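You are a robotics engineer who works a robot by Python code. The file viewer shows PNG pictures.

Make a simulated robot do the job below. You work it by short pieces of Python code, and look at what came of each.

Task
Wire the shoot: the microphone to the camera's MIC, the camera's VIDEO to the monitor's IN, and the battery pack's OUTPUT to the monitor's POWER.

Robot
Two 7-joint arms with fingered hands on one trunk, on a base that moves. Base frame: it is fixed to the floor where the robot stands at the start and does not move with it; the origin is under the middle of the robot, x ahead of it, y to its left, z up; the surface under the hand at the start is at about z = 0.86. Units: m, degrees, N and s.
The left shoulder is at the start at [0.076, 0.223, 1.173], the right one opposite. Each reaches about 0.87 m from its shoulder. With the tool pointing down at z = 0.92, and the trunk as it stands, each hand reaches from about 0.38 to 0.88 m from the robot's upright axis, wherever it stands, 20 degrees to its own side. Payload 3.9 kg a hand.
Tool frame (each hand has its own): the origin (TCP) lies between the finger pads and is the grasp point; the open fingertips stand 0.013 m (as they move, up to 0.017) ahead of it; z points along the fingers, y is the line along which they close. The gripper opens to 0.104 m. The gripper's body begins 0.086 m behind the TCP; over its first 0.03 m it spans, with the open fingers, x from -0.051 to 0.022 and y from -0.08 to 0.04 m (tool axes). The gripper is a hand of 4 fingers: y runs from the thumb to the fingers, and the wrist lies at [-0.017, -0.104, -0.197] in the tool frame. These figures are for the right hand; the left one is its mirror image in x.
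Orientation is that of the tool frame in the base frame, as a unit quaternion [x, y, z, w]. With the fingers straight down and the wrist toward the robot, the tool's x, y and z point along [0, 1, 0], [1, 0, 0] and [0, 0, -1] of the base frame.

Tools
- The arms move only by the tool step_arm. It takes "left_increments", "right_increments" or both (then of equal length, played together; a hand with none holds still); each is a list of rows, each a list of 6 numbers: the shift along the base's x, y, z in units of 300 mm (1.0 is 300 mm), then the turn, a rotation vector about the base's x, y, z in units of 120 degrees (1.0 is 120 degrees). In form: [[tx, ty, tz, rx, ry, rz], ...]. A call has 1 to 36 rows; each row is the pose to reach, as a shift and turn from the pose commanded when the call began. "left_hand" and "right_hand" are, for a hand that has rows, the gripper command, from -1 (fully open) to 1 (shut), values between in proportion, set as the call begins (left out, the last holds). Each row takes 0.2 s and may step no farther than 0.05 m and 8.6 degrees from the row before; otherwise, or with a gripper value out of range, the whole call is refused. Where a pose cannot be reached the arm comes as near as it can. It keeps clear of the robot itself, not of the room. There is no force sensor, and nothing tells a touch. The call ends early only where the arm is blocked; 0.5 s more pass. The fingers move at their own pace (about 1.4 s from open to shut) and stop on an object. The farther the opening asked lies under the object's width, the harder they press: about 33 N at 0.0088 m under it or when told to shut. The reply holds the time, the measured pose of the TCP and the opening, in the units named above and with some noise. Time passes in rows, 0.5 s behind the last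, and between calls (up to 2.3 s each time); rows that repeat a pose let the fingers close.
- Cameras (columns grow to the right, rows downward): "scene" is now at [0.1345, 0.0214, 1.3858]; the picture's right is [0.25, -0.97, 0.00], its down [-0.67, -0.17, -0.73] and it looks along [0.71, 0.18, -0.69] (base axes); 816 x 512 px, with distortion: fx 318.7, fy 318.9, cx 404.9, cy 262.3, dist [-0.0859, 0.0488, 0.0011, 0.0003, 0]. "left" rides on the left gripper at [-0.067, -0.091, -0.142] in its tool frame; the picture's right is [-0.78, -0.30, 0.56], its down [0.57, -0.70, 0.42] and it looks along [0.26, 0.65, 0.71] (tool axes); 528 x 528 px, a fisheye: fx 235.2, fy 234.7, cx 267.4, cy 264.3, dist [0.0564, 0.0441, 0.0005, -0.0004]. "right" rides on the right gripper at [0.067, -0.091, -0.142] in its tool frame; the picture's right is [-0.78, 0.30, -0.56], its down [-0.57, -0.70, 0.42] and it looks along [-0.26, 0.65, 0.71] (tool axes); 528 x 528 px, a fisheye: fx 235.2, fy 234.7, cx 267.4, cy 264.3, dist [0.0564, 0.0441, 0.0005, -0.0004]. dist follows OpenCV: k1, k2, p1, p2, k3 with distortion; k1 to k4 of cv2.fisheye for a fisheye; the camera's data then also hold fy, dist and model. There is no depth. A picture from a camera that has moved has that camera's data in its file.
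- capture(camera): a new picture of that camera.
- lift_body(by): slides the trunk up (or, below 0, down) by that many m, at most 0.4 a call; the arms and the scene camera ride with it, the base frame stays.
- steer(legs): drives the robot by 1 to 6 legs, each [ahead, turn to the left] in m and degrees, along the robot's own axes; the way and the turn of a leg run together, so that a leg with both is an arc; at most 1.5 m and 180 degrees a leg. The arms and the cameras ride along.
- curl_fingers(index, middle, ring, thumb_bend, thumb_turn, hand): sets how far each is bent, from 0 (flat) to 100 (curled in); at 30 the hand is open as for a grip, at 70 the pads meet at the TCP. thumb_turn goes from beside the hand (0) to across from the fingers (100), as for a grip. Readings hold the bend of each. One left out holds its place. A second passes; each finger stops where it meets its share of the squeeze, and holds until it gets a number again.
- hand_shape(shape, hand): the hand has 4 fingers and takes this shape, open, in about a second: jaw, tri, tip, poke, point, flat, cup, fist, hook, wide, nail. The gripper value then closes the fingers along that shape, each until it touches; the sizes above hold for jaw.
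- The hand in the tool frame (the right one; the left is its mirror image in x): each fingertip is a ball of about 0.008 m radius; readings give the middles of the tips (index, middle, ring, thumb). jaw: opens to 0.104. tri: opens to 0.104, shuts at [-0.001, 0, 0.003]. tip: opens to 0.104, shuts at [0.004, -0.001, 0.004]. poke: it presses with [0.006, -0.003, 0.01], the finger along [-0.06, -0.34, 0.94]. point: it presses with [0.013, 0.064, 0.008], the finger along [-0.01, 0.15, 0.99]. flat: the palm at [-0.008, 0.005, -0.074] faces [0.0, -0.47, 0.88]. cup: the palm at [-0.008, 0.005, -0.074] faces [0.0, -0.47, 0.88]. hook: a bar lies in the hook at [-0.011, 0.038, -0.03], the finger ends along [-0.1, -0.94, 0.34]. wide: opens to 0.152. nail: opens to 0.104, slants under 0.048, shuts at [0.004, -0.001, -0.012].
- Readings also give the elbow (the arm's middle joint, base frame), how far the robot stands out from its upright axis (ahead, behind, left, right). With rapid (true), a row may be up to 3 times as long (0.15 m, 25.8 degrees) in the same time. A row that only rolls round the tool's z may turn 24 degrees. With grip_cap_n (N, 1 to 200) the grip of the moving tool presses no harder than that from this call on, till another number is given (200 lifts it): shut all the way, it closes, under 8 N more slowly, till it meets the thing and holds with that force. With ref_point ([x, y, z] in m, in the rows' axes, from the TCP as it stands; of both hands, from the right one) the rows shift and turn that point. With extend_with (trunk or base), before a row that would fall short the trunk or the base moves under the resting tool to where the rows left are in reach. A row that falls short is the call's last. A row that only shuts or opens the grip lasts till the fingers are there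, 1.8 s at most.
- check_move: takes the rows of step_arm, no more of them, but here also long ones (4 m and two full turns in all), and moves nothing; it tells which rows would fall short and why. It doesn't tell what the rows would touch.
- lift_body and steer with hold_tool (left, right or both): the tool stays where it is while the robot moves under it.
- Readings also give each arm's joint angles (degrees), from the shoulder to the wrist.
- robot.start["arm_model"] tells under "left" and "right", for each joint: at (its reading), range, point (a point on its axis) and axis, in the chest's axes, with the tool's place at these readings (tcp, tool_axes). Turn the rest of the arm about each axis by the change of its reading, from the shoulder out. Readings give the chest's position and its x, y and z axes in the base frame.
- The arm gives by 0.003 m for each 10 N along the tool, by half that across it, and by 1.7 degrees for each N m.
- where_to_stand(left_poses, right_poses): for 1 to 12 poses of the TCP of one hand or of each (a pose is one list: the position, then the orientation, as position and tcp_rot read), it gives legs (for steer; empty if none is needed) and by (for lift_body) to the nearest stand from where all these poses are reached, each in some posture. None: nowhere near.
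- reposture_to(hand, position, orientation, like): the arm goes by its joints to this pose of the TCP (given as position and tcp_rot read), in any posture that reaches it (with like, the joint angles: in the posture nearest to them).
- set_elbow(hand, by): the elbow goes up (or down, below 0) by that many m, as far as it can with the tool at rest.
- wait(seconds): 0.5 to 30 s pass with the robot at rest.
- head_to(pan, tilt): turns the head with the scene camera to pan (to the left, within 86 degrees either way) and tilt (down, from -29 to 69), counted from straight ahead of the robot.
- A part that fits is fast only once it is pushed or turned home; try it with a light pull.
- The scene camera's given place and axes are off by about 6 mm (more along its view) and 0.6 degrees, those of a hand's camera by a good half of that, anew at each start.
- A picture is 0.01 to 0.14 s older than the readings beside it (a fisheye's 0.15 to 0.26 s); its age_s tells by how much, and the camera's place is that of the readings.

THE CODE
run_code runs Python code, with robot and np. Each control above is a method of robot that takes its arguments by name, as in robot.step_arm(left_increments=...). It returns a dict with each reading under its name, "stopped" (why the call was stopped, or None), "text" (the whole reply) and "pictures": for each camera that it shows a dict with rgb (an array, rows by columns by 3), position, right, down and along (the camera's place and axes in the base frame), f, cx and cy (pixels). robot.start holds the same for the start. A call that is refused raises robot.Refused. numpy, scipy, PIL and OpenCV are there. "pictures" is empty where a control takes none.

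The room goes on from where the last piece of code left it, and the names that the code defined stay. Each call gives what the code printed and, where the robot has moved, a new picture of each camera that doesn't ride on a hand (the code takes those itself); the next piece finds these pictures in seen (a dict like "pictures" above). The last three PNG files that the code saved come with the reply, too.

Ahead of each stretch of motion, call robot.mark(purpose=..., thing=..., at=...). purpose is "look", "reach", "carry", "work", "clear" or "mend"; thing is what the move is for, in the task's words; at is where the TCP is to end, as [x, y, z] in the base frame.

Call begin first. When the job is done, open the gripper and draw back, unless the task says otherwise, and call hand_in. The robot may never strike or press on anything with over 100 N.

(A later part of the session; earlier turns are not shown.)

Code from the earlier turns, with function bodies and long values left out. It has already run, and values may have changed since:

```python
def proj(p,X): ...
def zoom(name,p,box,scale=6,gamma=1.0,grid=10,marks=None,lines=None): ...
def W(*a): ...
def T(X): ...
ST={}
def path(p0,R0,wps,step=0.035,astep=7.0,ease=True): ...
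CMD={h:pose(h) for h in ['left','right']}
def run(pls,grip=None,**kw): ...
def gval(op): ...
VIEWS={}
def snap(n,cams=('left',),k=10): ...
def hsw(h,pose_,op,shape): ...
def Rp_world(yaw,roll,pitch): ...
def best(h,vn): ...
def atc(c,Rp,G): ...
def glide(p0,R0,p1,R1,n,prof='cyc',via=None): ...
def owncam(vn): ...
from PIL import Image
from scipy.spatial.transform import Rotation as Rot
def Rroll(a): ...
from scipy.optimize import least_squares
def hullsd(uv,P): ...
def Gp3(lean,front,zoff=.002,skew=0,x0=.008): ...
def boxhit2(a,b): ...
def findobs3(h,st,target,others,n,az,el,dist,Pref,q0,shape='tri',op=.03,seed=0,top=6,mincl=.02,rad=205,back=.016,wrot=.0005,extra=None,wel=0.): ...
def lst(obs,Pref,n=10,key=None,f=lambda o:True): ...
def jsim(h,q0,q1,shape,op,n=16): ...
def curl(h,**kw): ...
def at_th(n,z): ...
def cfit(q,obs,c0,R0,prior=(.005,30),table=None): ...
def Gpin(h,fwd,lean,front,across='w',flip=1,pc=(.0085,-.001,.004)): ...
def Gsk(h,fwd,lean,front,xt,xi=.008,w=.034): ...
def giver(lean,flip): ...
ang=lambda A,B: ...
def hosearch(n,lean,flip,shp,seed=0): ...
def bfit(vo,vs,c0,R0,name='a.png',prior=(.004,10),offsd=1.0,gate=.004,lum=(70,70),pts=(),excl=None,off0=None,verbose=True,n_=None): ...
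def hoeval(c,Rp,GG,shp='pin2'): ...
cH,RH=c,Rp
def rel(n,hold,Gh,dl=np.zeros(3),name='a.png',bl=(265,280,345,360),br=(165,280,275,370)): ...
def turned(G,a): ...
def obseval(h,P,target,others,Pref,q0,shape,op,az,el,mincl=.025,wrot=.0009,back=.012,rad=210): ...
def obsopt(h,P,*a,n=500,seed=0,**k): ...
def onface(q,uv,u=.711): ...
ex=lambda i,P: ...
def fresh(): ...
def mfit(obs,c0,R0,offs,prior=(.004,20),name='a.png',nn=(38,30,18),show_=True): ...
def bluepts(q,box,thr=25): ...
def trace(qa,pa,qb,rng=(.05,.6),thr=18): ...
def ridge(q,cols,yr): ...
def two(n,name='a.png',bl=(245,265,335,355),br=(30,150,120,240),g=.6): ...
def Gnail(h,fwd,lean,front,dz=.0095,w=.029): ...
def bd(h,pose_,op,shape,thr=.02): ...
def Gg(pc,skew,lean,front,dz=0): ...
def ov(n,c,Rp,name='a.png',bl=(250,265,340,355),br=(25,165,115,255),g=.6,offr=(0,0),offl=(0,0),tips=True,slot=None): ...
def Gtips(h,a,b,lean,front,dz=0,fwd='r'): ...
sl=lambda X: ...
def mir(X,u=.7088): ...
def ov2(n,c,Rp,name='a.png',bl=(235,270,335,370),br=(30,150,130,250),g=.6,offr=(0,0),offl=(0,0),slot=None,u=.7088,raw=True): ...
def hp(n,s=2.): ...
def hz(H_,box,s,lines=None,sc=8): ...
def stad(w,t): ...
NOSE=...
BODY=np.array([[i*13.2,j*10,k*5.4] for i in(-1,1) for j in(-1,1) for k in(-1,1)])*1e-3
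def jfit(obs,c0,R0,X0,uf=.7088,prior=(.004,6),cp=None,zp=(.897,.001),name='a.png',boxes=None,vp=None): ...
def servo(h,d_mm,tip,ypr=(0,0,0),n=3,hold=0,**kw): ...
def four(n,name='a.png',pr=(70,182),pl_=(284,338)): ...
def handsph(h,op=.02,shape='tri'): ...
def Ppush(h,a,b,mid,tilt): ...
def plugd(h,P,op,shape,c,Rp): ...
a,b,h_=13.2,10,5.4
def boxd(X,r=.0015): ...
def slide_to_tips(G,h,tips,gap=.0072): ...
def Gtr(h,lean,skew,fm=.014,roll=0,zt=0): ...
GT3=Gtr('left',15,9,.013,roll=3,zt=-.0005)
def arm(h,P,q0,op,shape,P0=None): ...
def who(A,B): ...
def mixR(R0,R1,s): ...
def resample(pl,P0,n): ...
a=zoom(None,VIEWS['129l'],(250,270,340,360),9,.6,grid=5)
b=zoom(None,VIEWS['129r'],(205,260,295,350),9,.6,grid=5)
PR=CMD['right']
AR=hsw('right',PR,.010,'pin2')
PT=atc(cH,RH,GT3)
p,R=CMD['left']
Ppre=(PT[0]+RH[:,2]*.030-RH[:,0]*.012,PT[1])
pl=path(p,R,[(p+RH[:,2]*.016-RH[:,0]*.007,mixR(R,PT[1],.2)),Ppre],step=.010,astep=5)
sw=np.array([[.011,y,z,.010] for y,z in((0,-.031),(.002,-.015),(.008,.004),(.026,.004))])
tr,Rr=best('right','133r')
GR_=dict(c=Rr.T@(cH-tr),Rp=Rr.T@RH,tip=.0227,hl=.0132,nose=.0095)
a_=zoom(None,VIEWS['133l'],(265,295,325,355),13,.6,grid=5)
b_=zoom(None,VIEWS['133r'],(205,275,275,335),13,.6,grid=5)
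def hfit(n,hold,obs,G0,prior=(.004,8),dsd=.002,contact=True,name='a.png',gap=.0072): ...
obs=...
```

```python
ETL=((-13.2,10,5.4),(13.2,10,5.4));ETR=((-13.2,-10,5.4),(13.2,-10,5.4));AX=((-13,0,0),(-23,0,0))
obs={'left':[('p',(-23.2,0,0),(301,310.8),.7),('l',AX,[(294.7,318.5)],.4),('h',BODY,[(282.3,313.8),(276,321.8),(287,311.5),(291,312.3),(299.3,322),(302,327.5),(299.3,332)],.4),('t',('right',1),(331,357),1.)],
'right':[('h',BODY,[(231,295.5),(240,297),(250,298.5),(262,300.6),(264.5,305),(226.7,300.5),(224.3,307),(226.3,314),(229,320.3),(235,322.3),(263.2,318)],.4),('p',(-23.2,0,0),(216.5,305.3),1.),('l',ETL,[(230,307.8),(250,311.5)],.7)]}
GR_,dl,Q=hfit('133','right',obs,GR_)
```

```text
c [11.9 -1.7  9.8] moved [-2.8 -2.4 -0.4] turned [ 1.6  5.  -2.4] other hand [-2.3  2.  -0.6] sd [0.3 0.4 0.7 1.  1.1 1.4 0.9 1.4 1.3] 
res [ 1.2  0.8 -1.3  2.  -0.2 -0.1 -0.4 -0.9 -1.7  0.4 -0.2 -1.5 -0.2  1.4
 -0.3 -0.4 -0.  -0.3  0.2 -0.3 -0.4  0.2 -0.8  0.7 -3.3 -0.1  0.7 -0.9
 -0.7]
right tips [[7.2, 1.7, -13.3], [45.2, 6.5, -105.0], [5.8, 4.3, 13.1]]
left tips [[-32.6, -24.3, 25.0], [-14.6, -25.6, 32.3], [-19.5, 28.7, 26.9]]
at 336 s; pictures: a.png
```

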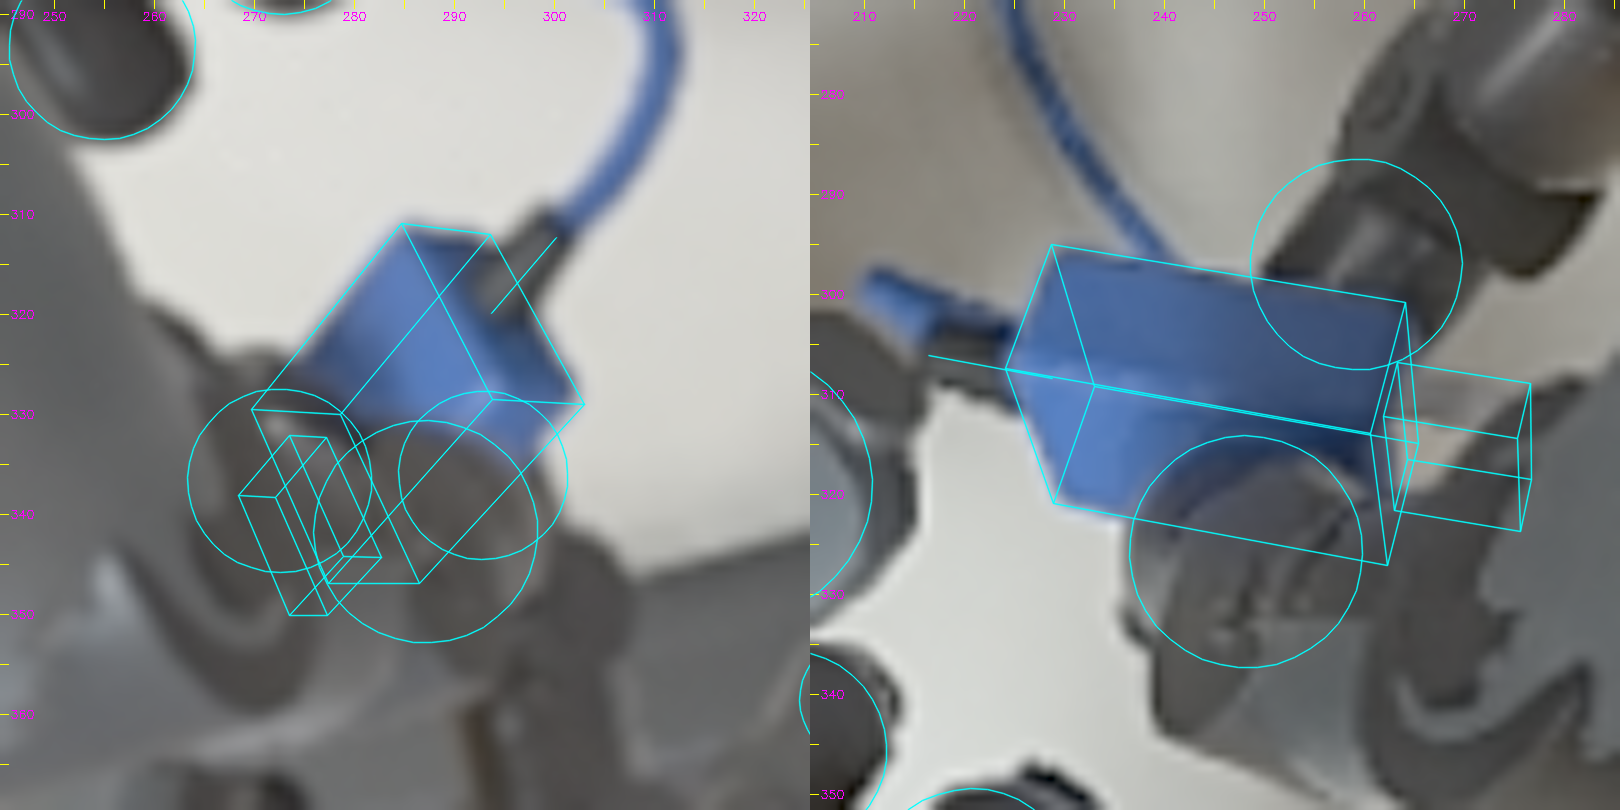

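```python
obs['right']+=[('t',('left',3),(201.5,317.5),1.3),('t',('left',0),(203.7,346),1.)]
GR_,dl,Q=hfit('133','right',obs,GR_)
cw=Q['right'][0]+Q['right'][1]@GR_['c'];Rw=Q['right'][1]@GR_['Rp']
eL=Q['left'][0]-CMD['left'][0];print('left true - cmd',T(eL*1e3).round(1))
PT=atc(cw,Rw,GT3);PT=(PT[0]-eL,PT[1])
pl=path(*CMD['left'],[(PT[0]+Rw[:,2]*.010-Rw[:,0]*.002,PT[1]),PT],step=.010,astep=4)
print(len(pl),[who(hsw('left',(P[0]+eL,P[1]),.036,'tri'),hsw('right',Q['right'],.01,'pin2'))[0] for P in pl])
```

```text
c [11.9 -1.8  9.6] moved [0.  0.1 0.1] turned [ 0.2  0.2 -0.1] other hand [-1.2  1.  -1.6] sd [0.3 0.4 0.7 1.  1.1 1.3 0.4 0.5 0.8] 
res [ 1.3  0.7 -1.2  2.  -0.3 -0.3 -0.5 -1.  -1.8  0.4 -0.3 -1.9  0.   1.6
 -0.2 -0.3 -0.1 -0.4  0.1 -0.3 -0.3  0.2 -0.8  0.7 -3.3 -0.2  0.8 -1.
 -0.7 -1.1  0.6  0.4 -1.1]
right tips [[7.2, 1.5, -13.4], [45.5, 6.0, -104.9], [5.7, 4.2, 13.0]]
left tips [[-31.7, -25.2, 23.7], [-13.7, -26.5, 31.1], [-18.7, 27.8, 25.5]]
left true - cmd [-0.4  0.8 -2.9]
6 [np.float64(16.4), np.float64(11.9), np.float64(8.8), np.float64(8.1), np.float64(8.9), np.float64(9.5)]
at 336 s; pictures: a.png
```

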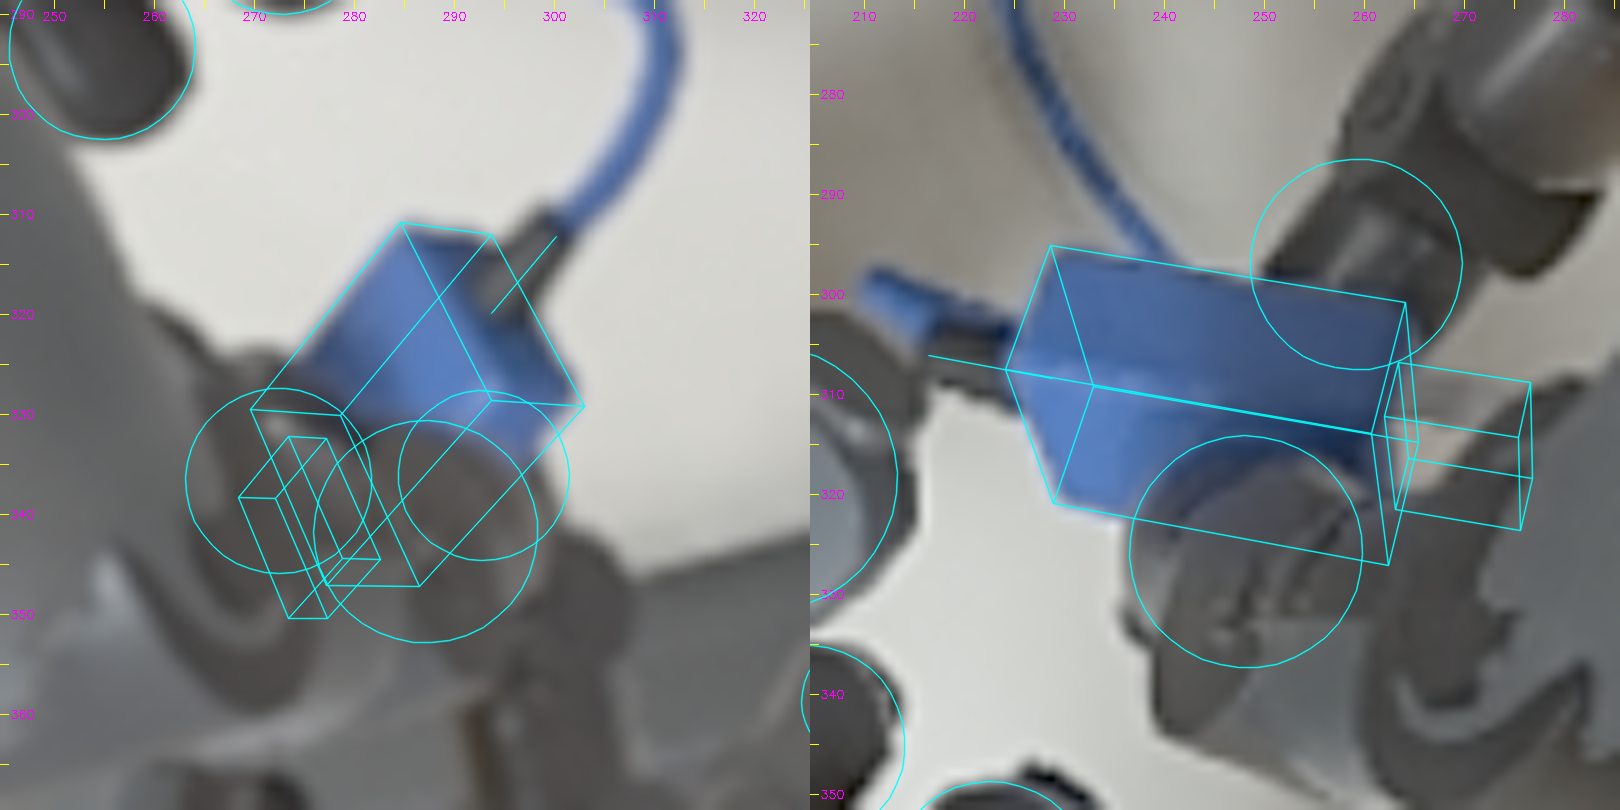

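```python
run({'left':pl},grip_cap_n=7)
snap('134',('left','right'),5)
Pz=rel('134','right',GR_,dl,bl=(245,265,335,355),br=(190,265,280,355))
a_=zoom(None,VIEWS['134l'],(250,270,325,345),11,.6,grid=5);b_=zoom(None,VIEWS['134r'],(195,272,270,347),11,.6,grid=5);Image.fromarray(np.hstack([a_,b_])).save('b.png')
print((((np.array(ST['left_fingertips'])@Pz['left'][1].T+Pz['left'][0]-Pz['right'][0])@Pz['right'][1]-GR_['c'])@GR_['Rp']*1e3)[[0,1,3]].round(1).tolist())
```

```text
left t 337.5 uvz [0.6892 0.1217 1.0238] err mm [ 1.3 -0.7 -0.3] rot err [-0.13  0.15  0.24] open 0.0365 q [88.8, 8.0, -93.5, 75.2, 59.6, -58.4, -73.8] elbow [0.44 0.47 1.29] chest z 1.3009
["left joints allow a turn about the tool's z of: [40.0, -100.0]"]
[[-19.5, -24.1, -3.1], [-1.0, -26.3, 2.6], [-4.2, 28.3, -0.9]]
at 337 s; pictures: scene, a.png, b.png
```

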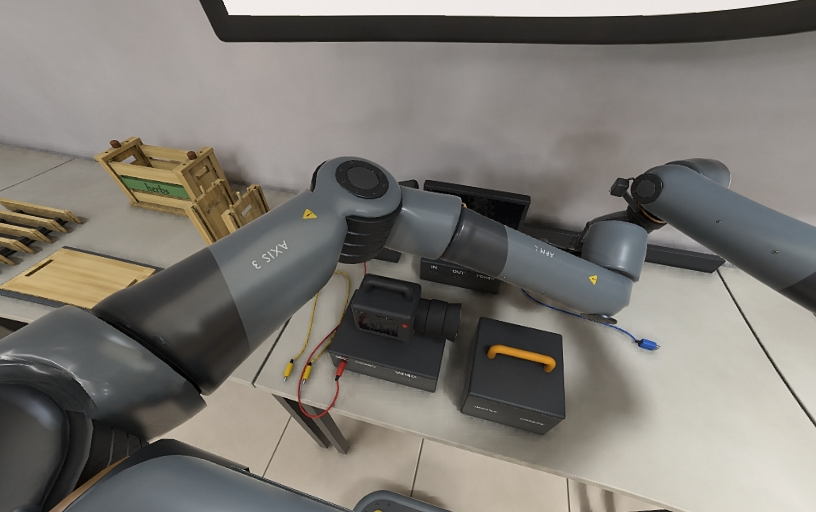

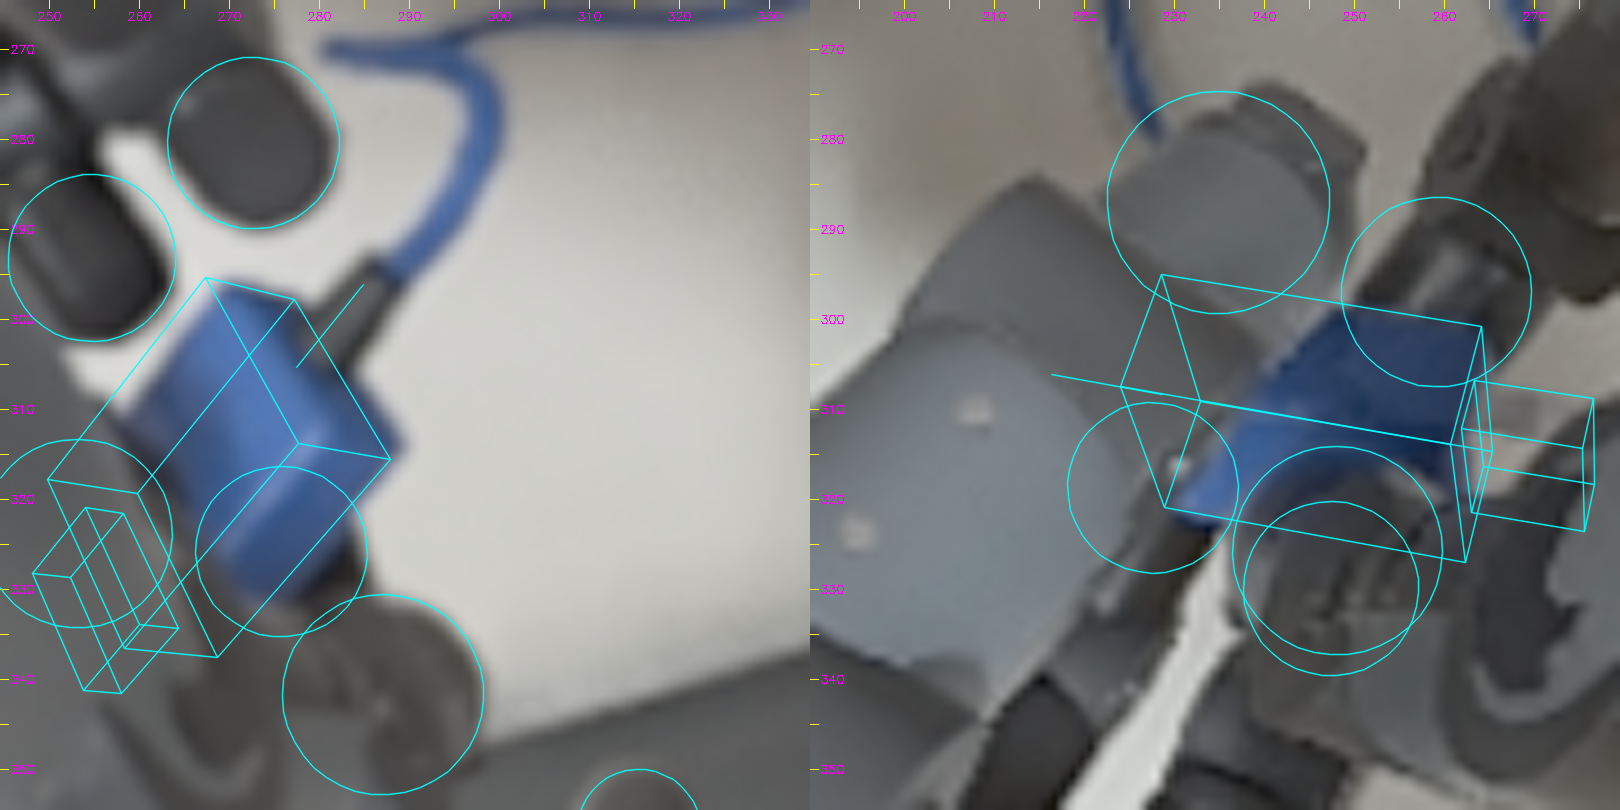

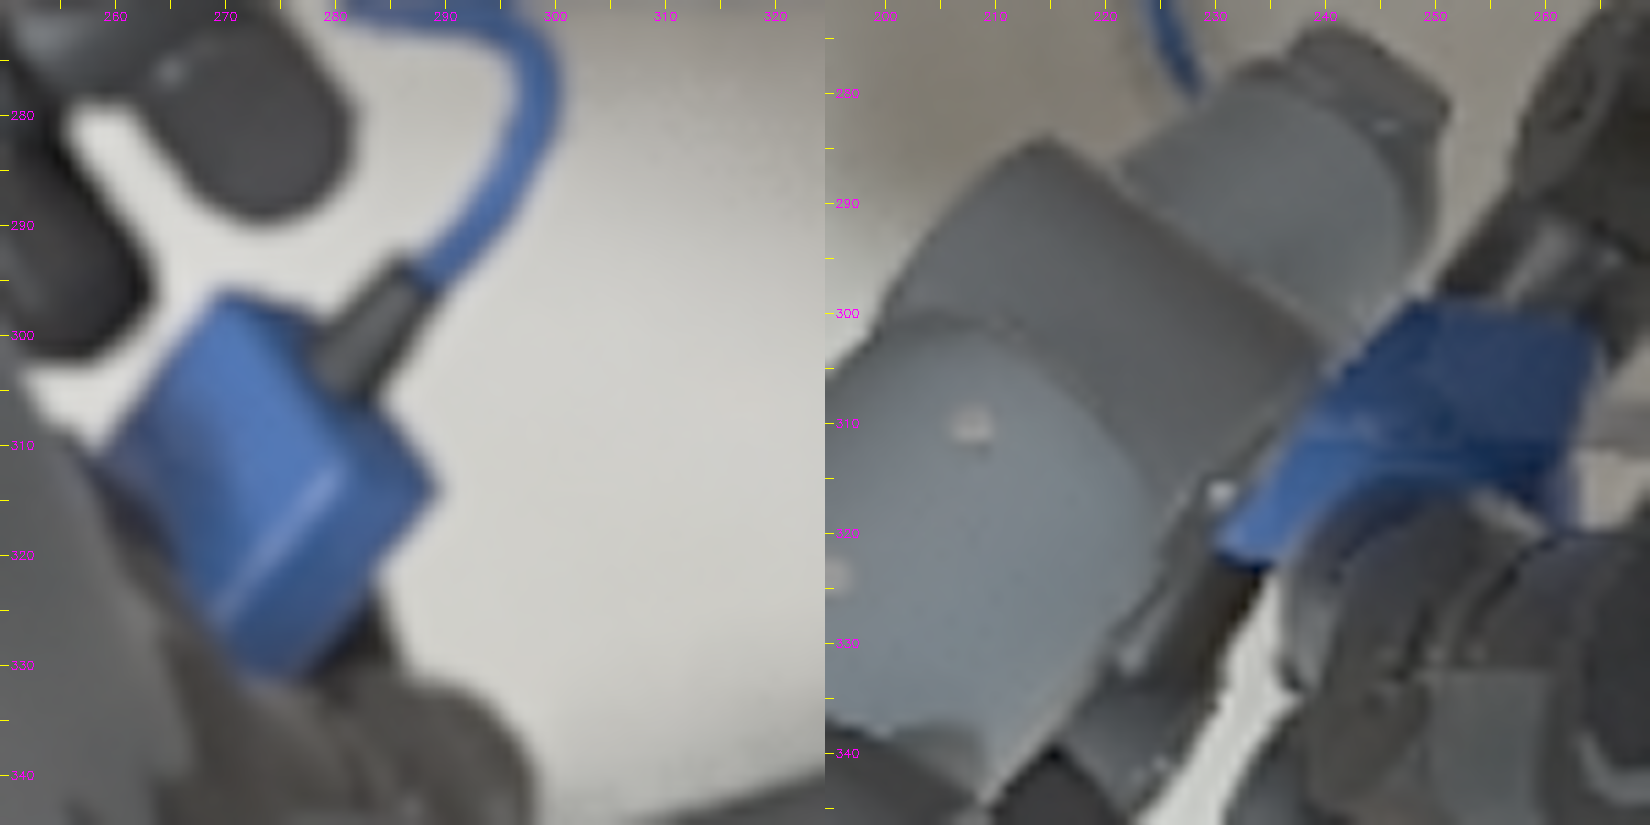

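```python
obs={'left':[('p',(-23.2,0,0),(287.8,294.5),.7),('l',AX,[(281.2,303)],.4),('h',BODY,[(266,300.8),(260,309.3),(272,296.2),(276,297.3),(286,308.5),(289.3,314),(286,319),(279,328)],.4),('l',ETL,[(279,313),(271,323.5)],.6)],
'right':[('h',BODY,[(250,298.5),(262,300.6),(264.5,305),(235,322.5),(263.2,318)],.4),('t',('left',3),(236.5,287.5),1.5)]}
G2,dl2,Q=hfit('134','right',obs,GR_,prior=(.0007,1.5))
```

```text
c [12.1 -1.9  9.8] moved [-0.3  0.   0.1] turned [1.9 1.2 0.6] other hand [-2.6 -0.1 -1. ] sd [0.3 0.3 0.5 1.  1.  1.3 0.6 0.7 1. ] 
res [ 1.2  0.6 -1.4  1.8 -0.  -1.3 -1.9 -0.8 -1.1  0.   0.2 -1.6 -0.5  1.
  0.3  0.5 -0.6  1.4  1.2 -2.5 -0.8  1.4]
right tips [[7.8, 0.9, -13.3], [48.0, 2.1, -104.1], [5.7, 4.6, 13.0]]
left tips [[-18.8, -24.5, -1.0], [-0.4, -26.7, 5.1], [-3.0, 27.8, -0.3]]
at 337 s; pictures: a.png
```

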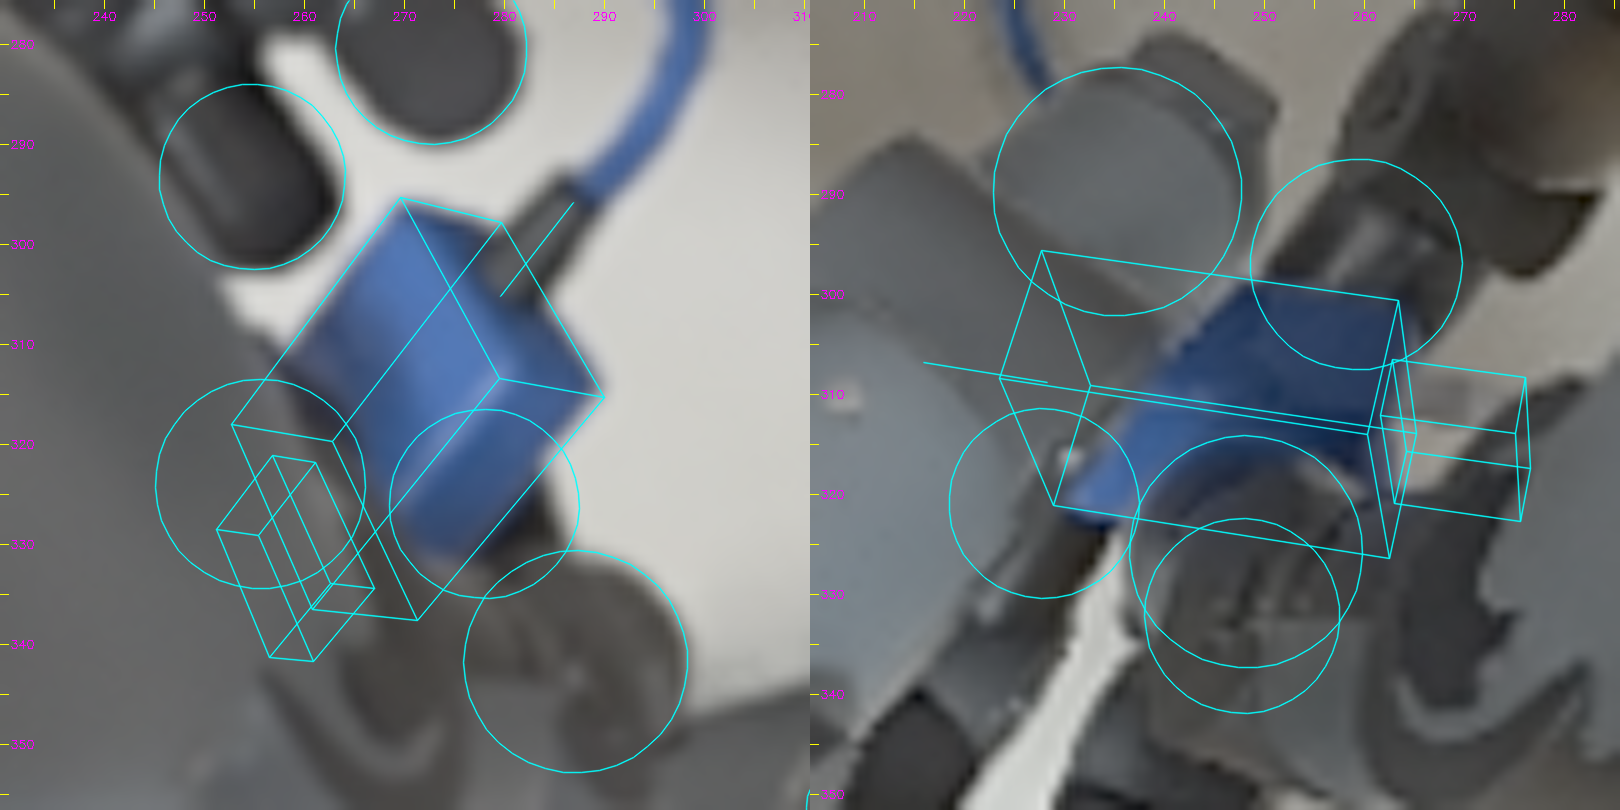

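```python
Rw=Q['right'][1]@G2['Rp'];cw=Q['right'][0]+Q['right'][1]@G2['c']
p,R=CMD['left'];dR=Rot.from_rotvec(Rw[:,0]*np.radians(1.7)).as_matrix();P=(p-Rw[:,2]*.0019-Rw[:,0]*.0005,dR@R)
print(((np.array(ST['left_fingertips'])@P[1].T+P[0]+(Q['left'][0]-p)-cw)@Rw*1e3)[[0,1,3]].round(1).tolist())
run({'left':[P]})
run({'left':[P]},{'left':1},grip_cap_n=7)
print(ST['left_bend'],ST['left_fingertips'],ST['right_fingertips'])
snap('135',('left','right'),4)
Pz=rel('135','right',G2,dl2,bl=(240,270,320,350),br=(195,270,275,350))
```

```text
[[-19.3, -24.3, -3.7], [-0.9, -26.7, 2.4], [-3.4, 27.9, -1.3]]
left t 338.0 uvz [0.6895 0.1224 1.0218] err mm [ 0.2 -0.9 -1.3] rot err [-0.31  0.23 -0.26] open 0.0365 q [88.7, 7.8, -94.4, 75.3, 57.8, -58.4, -72.6] elbow [0.44 0.46 1.29] chest z 1.3009
["left joints allow a turn about the tool's z of: [40.0, -100.0]"]
left t 339.7 uvz [0.6893 0.1225 1.0216] err mm [-0.1 -0.8 -1.5] rot err [-0.35  0.33 -0.38] open 0.0179 q [88.7, 7.8, -94.4, 75.3, 57.9, -58.4, -72.6] elbow [0.44 0.46 1.29] chest z 1.3009
["left joints allow a turn about the tool's z of: [40.0, -100.0]"]
[63.0, 64.0, 98.0, 63.0, 100.0] [[-0.0078, 0.0174, 0.0047], [0.0113, 0.0153, 0.004], [0.0304, -0.0077, -0.0583], [-0.0007, -0.0173, 0.0022]] [[0.0083, 0.0121, 0.0045], [-0.0111, 0.1065, -0.0195], [-0.0307, -0.0091, -0.0606], [0.0088, -0.0144, 0.0024]]
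at 340 s; pictures: scene, a.png
```

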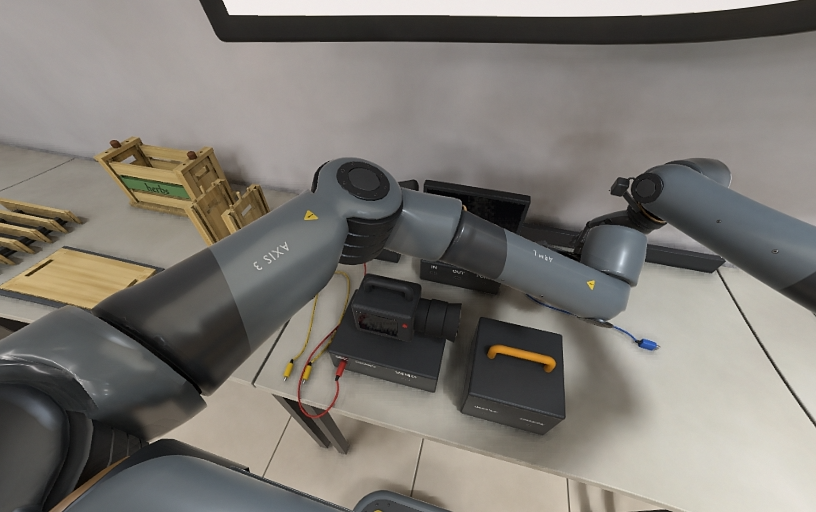

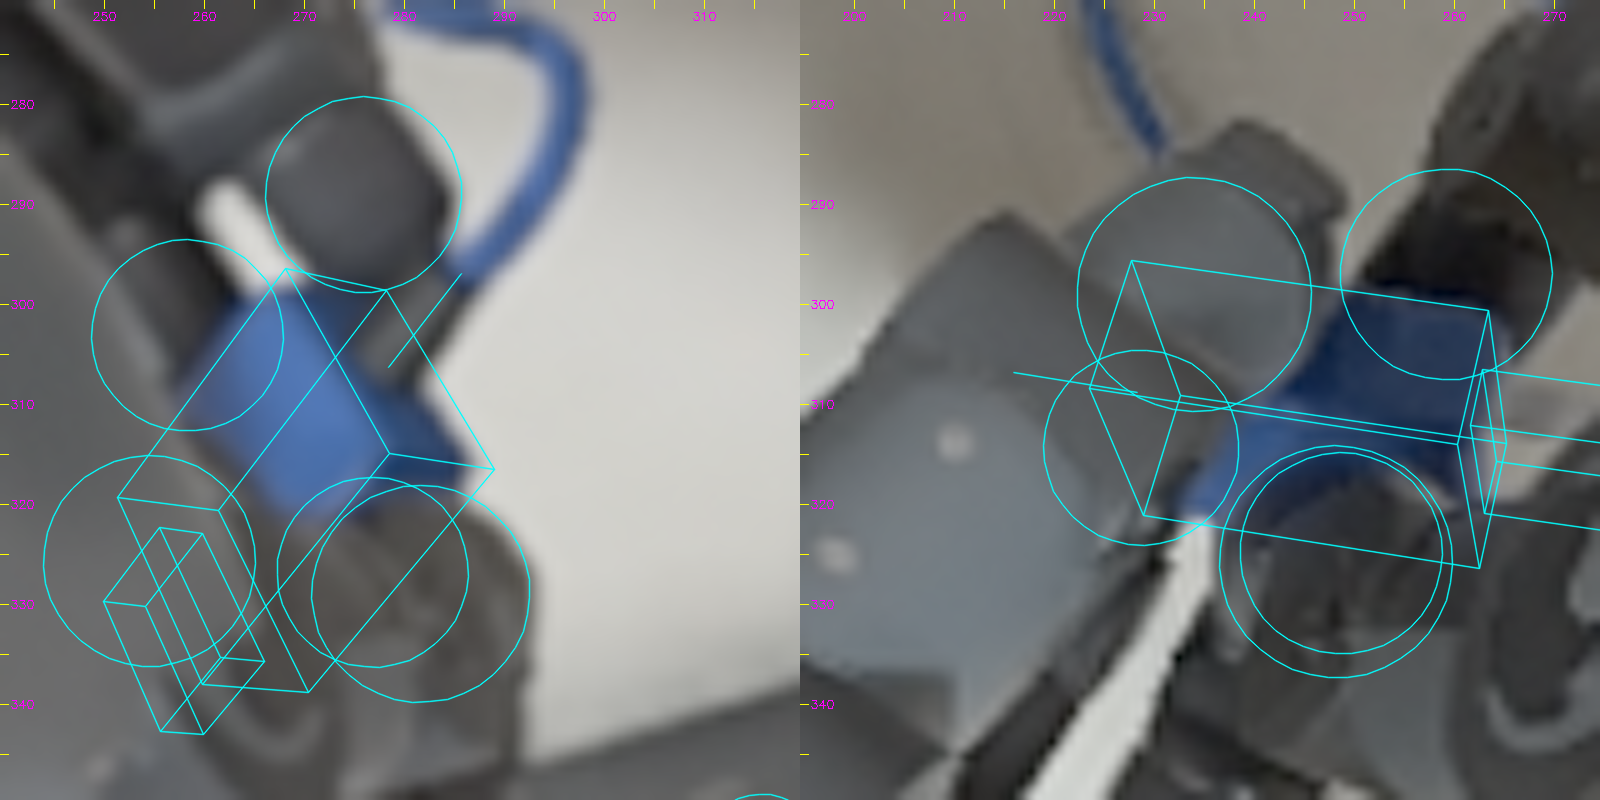

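```python
a_=zoom(None,VIEWS['135l'],(245,275,305,335),13,.5,grid=5);b_=zoom(None,VIEWS['135r'],(210,275,270,335),13,.6,grid=5);Image.fromarray(np.hstack([a_,b_])).save('b.png')
obs={'left':[('p',(-23.2,0,0),(285.3,297),.8),('l',AX,[(278.7,305.5)],.5),('h',BODY,[(262,301.8),(257.5,308),(268,298.7),(283.5,310.8),(286.7,316.5),(285.3,319)],.4)],
'right':[('h',BODY,[(250,298.7),(262,300.6),(264.3,305),(233.5,321.3),(262.7,318)],.4),('t',('left',3),(235,297),1.5)]}
G3,dl3,Q=hfit('135','right',obs,G2,prior=(.001,3))
```

```text
c [12.4 -1.8  9.8] moved [-0.3  0.1 -0.1] turned [-0.8 -0.5 -2.5] other hand [-1.   0.7 -2.4] sd [0.4 0.4 0.6 1.3 1.6 1.9 0.5 0.8 1.2] 
res [ 1.1  0.7 -1.1  1.2  1.   0.9 -0.  -4.3  0.2  0.4 -1.3 -0.4 -0.1  1.
 -0.2 -1.7 -0.5 -0.4]
right tips [[7.9, 1.3, -13.3], [47.1, 5.5, -104.4], [5.9, 4.5, 13.0]]
left tips [[-16.8, -18.0, -5.9], [1.5, -18.0, 0.1], [-6.6, 15.8, -1.6]]
at 340 s; pictures: b.png, a.png
```

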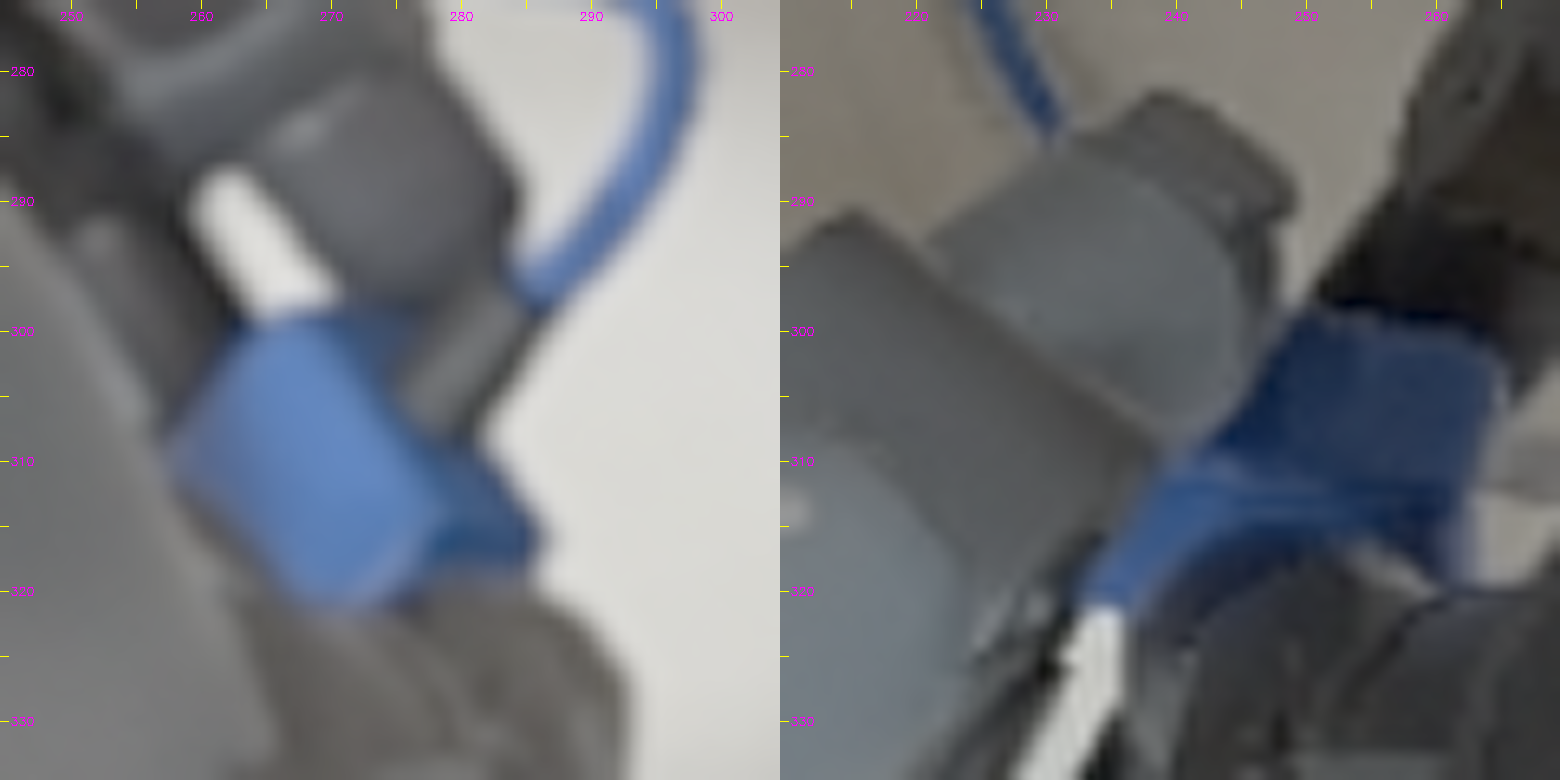

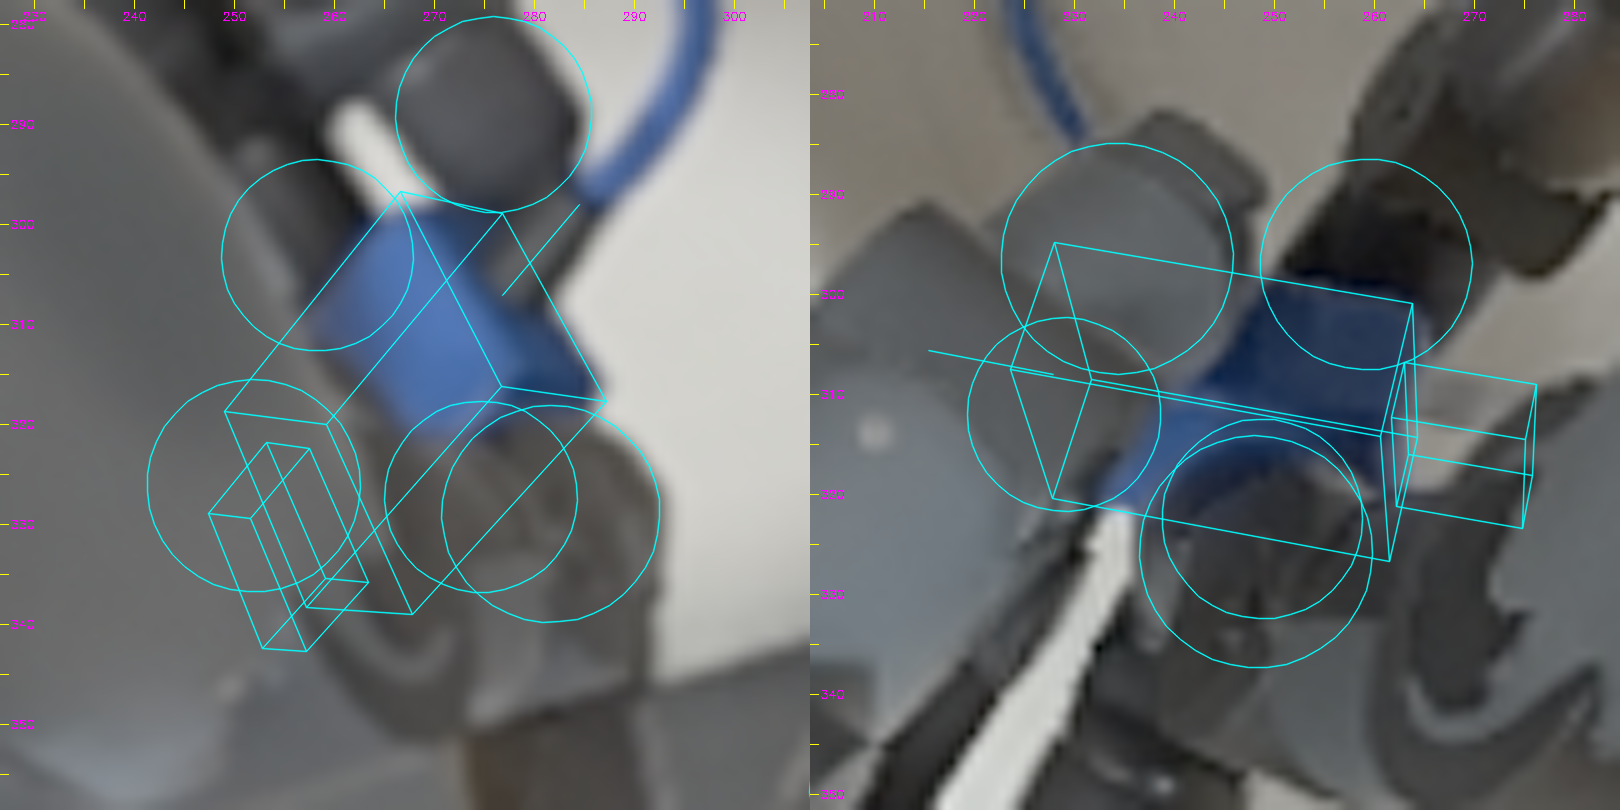

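```python
run({'left':[CMD['left']]},{'left':1},grip_cap_n=24)
print(ST['left_bend'],ST['left_fingertips'],ST['right_fingertips'])
curl('right',index=56,thumb_bend=59)
print(ST['left_bend'],ST['left_fingertips'],ST['left_opening'])
snap('136',('left','right'),4)
Pz=rel('136','right',G3,dl3,bl=(240,270,320,350),br=(195,270,285,360))
a_=zoom(None,VIEWS['136l'],(245,275,305,335),13,.5,grid=5);b_=zoom(None,VIEWS['136r'],(220,280,280,340),13,.6,grid=5);Image.fromarray(np.hstack([a_,b_])).save('b.png')
```

```text
left t 340.4 uvz [0.6894 0.1226 1.0216] err mm [ 0.  -0.7 -1.5] rot err [-0.35  0.33 -0.38] open 0.0148 q [88.7, 7.8, -94.4, 75.3, 57.9, -58.4, -72.7] elbow [0.44 0.46 1.29] chest z 1.3009
["left joints allow a turn about the tool's z of: [40.0, -100.0]"]
[67.0, 64.0, 100.0, 64.0, 100.0] [[-0.0085, 0.014, 0.0037], [0.0113, 0.0153, 0.004], [0.0302, -0.0064, -0.0621], [-0.001, -0.0139, 0.0022]] [[0.008, 0.0111, 0.0054], [-0.0111, 0.1065, -0.0195], [-0.0307, -0.0091, -0.0606], [0.0088, -0.0144, 0.0024]]
t 341.7 fingers [57.0, 0.0, 100.0, 58.0, 94.0] [[0.0092, 0.0243, 0.0034], [-0.0111, 0.1065, -0.0195], [-0.0307, -0.0091, -0.0606], [0.01, -0.023, 0.003]] 0.0318 []
[66.0, 64.0, 100.0, 64.0, 100.0] [[-0.0077, 0.0143, 0.0042], [0.0113, 0.0153, 0.004], [0.0302, -0.0045, -0.0643], [-0.001, -0.0139, 0.0022]] 0.0131
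at 342 s; pictures: scene, a.png, b.png
```

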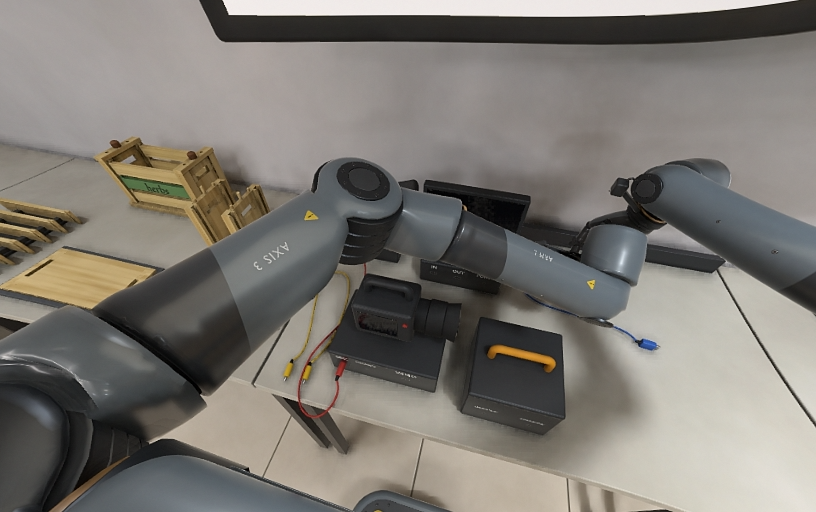

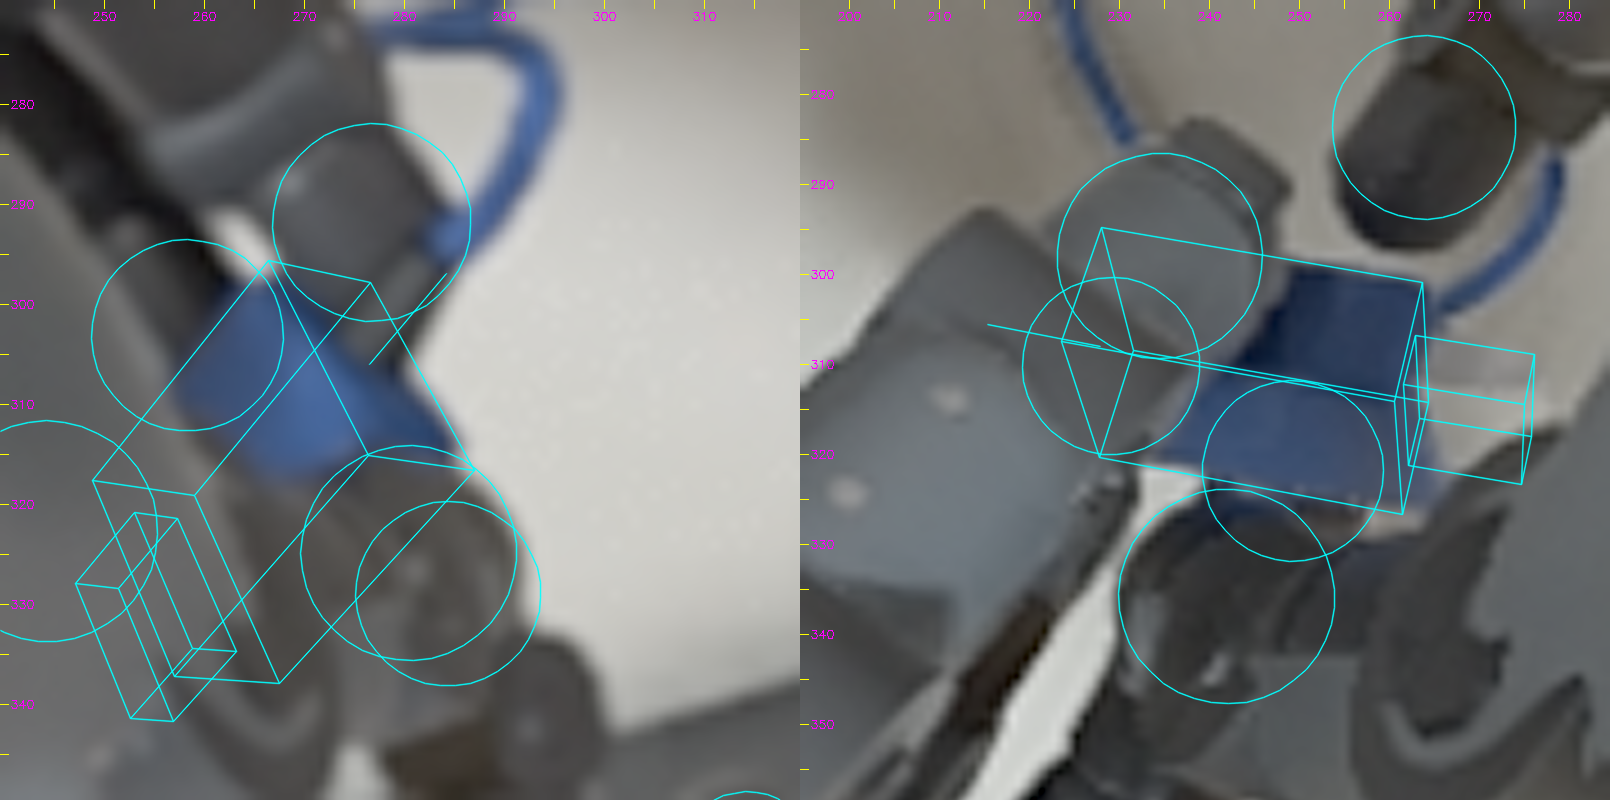

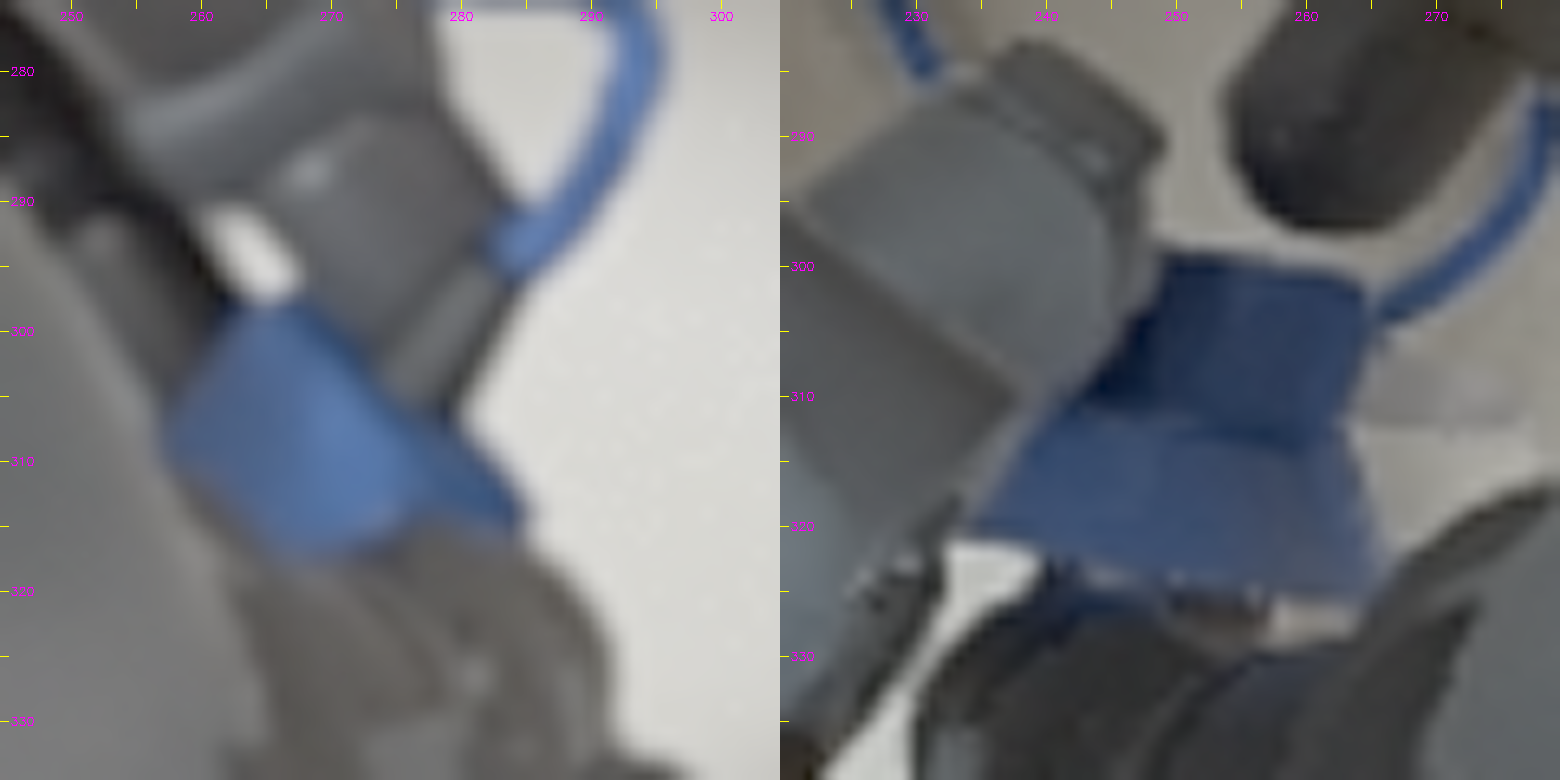

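```python
tl,Rl=best('left','136l');tr,Rr=best('right','136r');cw,Rw=tr+Rr@G3['c'],Rr@G3['Rp']
G0=dict(c=Rl.T@(cw-tl-dl3),Rp=Rl.T@Rw,tip=.0227,hl=.0132,nose=.0095)
obs={'left':[('p',(-23.2,0,0),(283.8,294.3),.8),('l',AX,[(277,303.5)],.5),('h',BODY,[(261.3,300.3),(257,307),(266,297.5),(282,308.8),(285.2,314)],.4)],
'right':[('h',BODY,[(250,298.8),(261,300.3),(264.8,303),(234,321),(245,322.8),(261,325.8),(265.8,322)],.4),('l',ETL,[(245,311.3),(260,313.8)],.6),('h',NOSE,[(275,312.2)],3.),('t',('left',3),(236,297.5),1.5)]}
obs['right'].pop(2)
GL,dlr,Q=hfit('136','left',obs,G0,prior=(.003,8),contact=[1,3],gap=.0062)
def gdesc(G,h='left'):
    d=G['Rp'][:,0];print('lean %.1f skew %.1f'%(np.degrees(np.arcsin(d[2])),np.degrees(np.arctan2(-d[1],abs(d[0])))),'roll %.1f'%np.degrees(np.arcsin(G['Rp'][2,1])),(G['c']*1e3).round(1))
gdesc(GL);gdesc(GT3)
print('IN pre',bd('left',atc(W(.7088-.0227-.008,.4045,.8975),Rp_world(0,0,0),GL),.014,'tri'),'home',bd('left',atc(W(.7088-.0132,.4045,.8975),Rp_world(0,0,0),GL),.014,'tri'))
```

```text
c [ 8.8 -0.5  4.1] moved [ 1.2 -1.5 -1.1] turned [ 2.1 -2.9  5.9] other hand [ 1.1 -0.8  1.1] sd [0.4 0.4 0.6 1.1 1.4 1.6 0.4 0.5 1.8] 
res [-0.4 -1.7 -1.   1.3  0.2  1.3  0.  -4.1 -0.4 -0.9 -0.7  0.  -0.7  0.6
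 -0.2 -0.2  0.3 -0.5 -0.8 -1.1  0.3]
left tips [[-18.9, -11.2, -3.2], [-1.1, -15.9, 1.5], [-6.8, 15.2, -1.1]]
right tips [[6.3, 0.8, -25.5], [40.3, -2.6, -106.3], [3.8, 5.8, 21.5]]
lean 12.6 skew 12.9 roll -5.5 [ 8.8 -0.5  4.1]
lean 15.0 skew 9.0 roll -2.9 [ 7.7 -1.   4.8]
IN pre {'mon': (15.5, 16)} home {'mon': (5.2, 15)}
at 342 s; pictures: a.png
```

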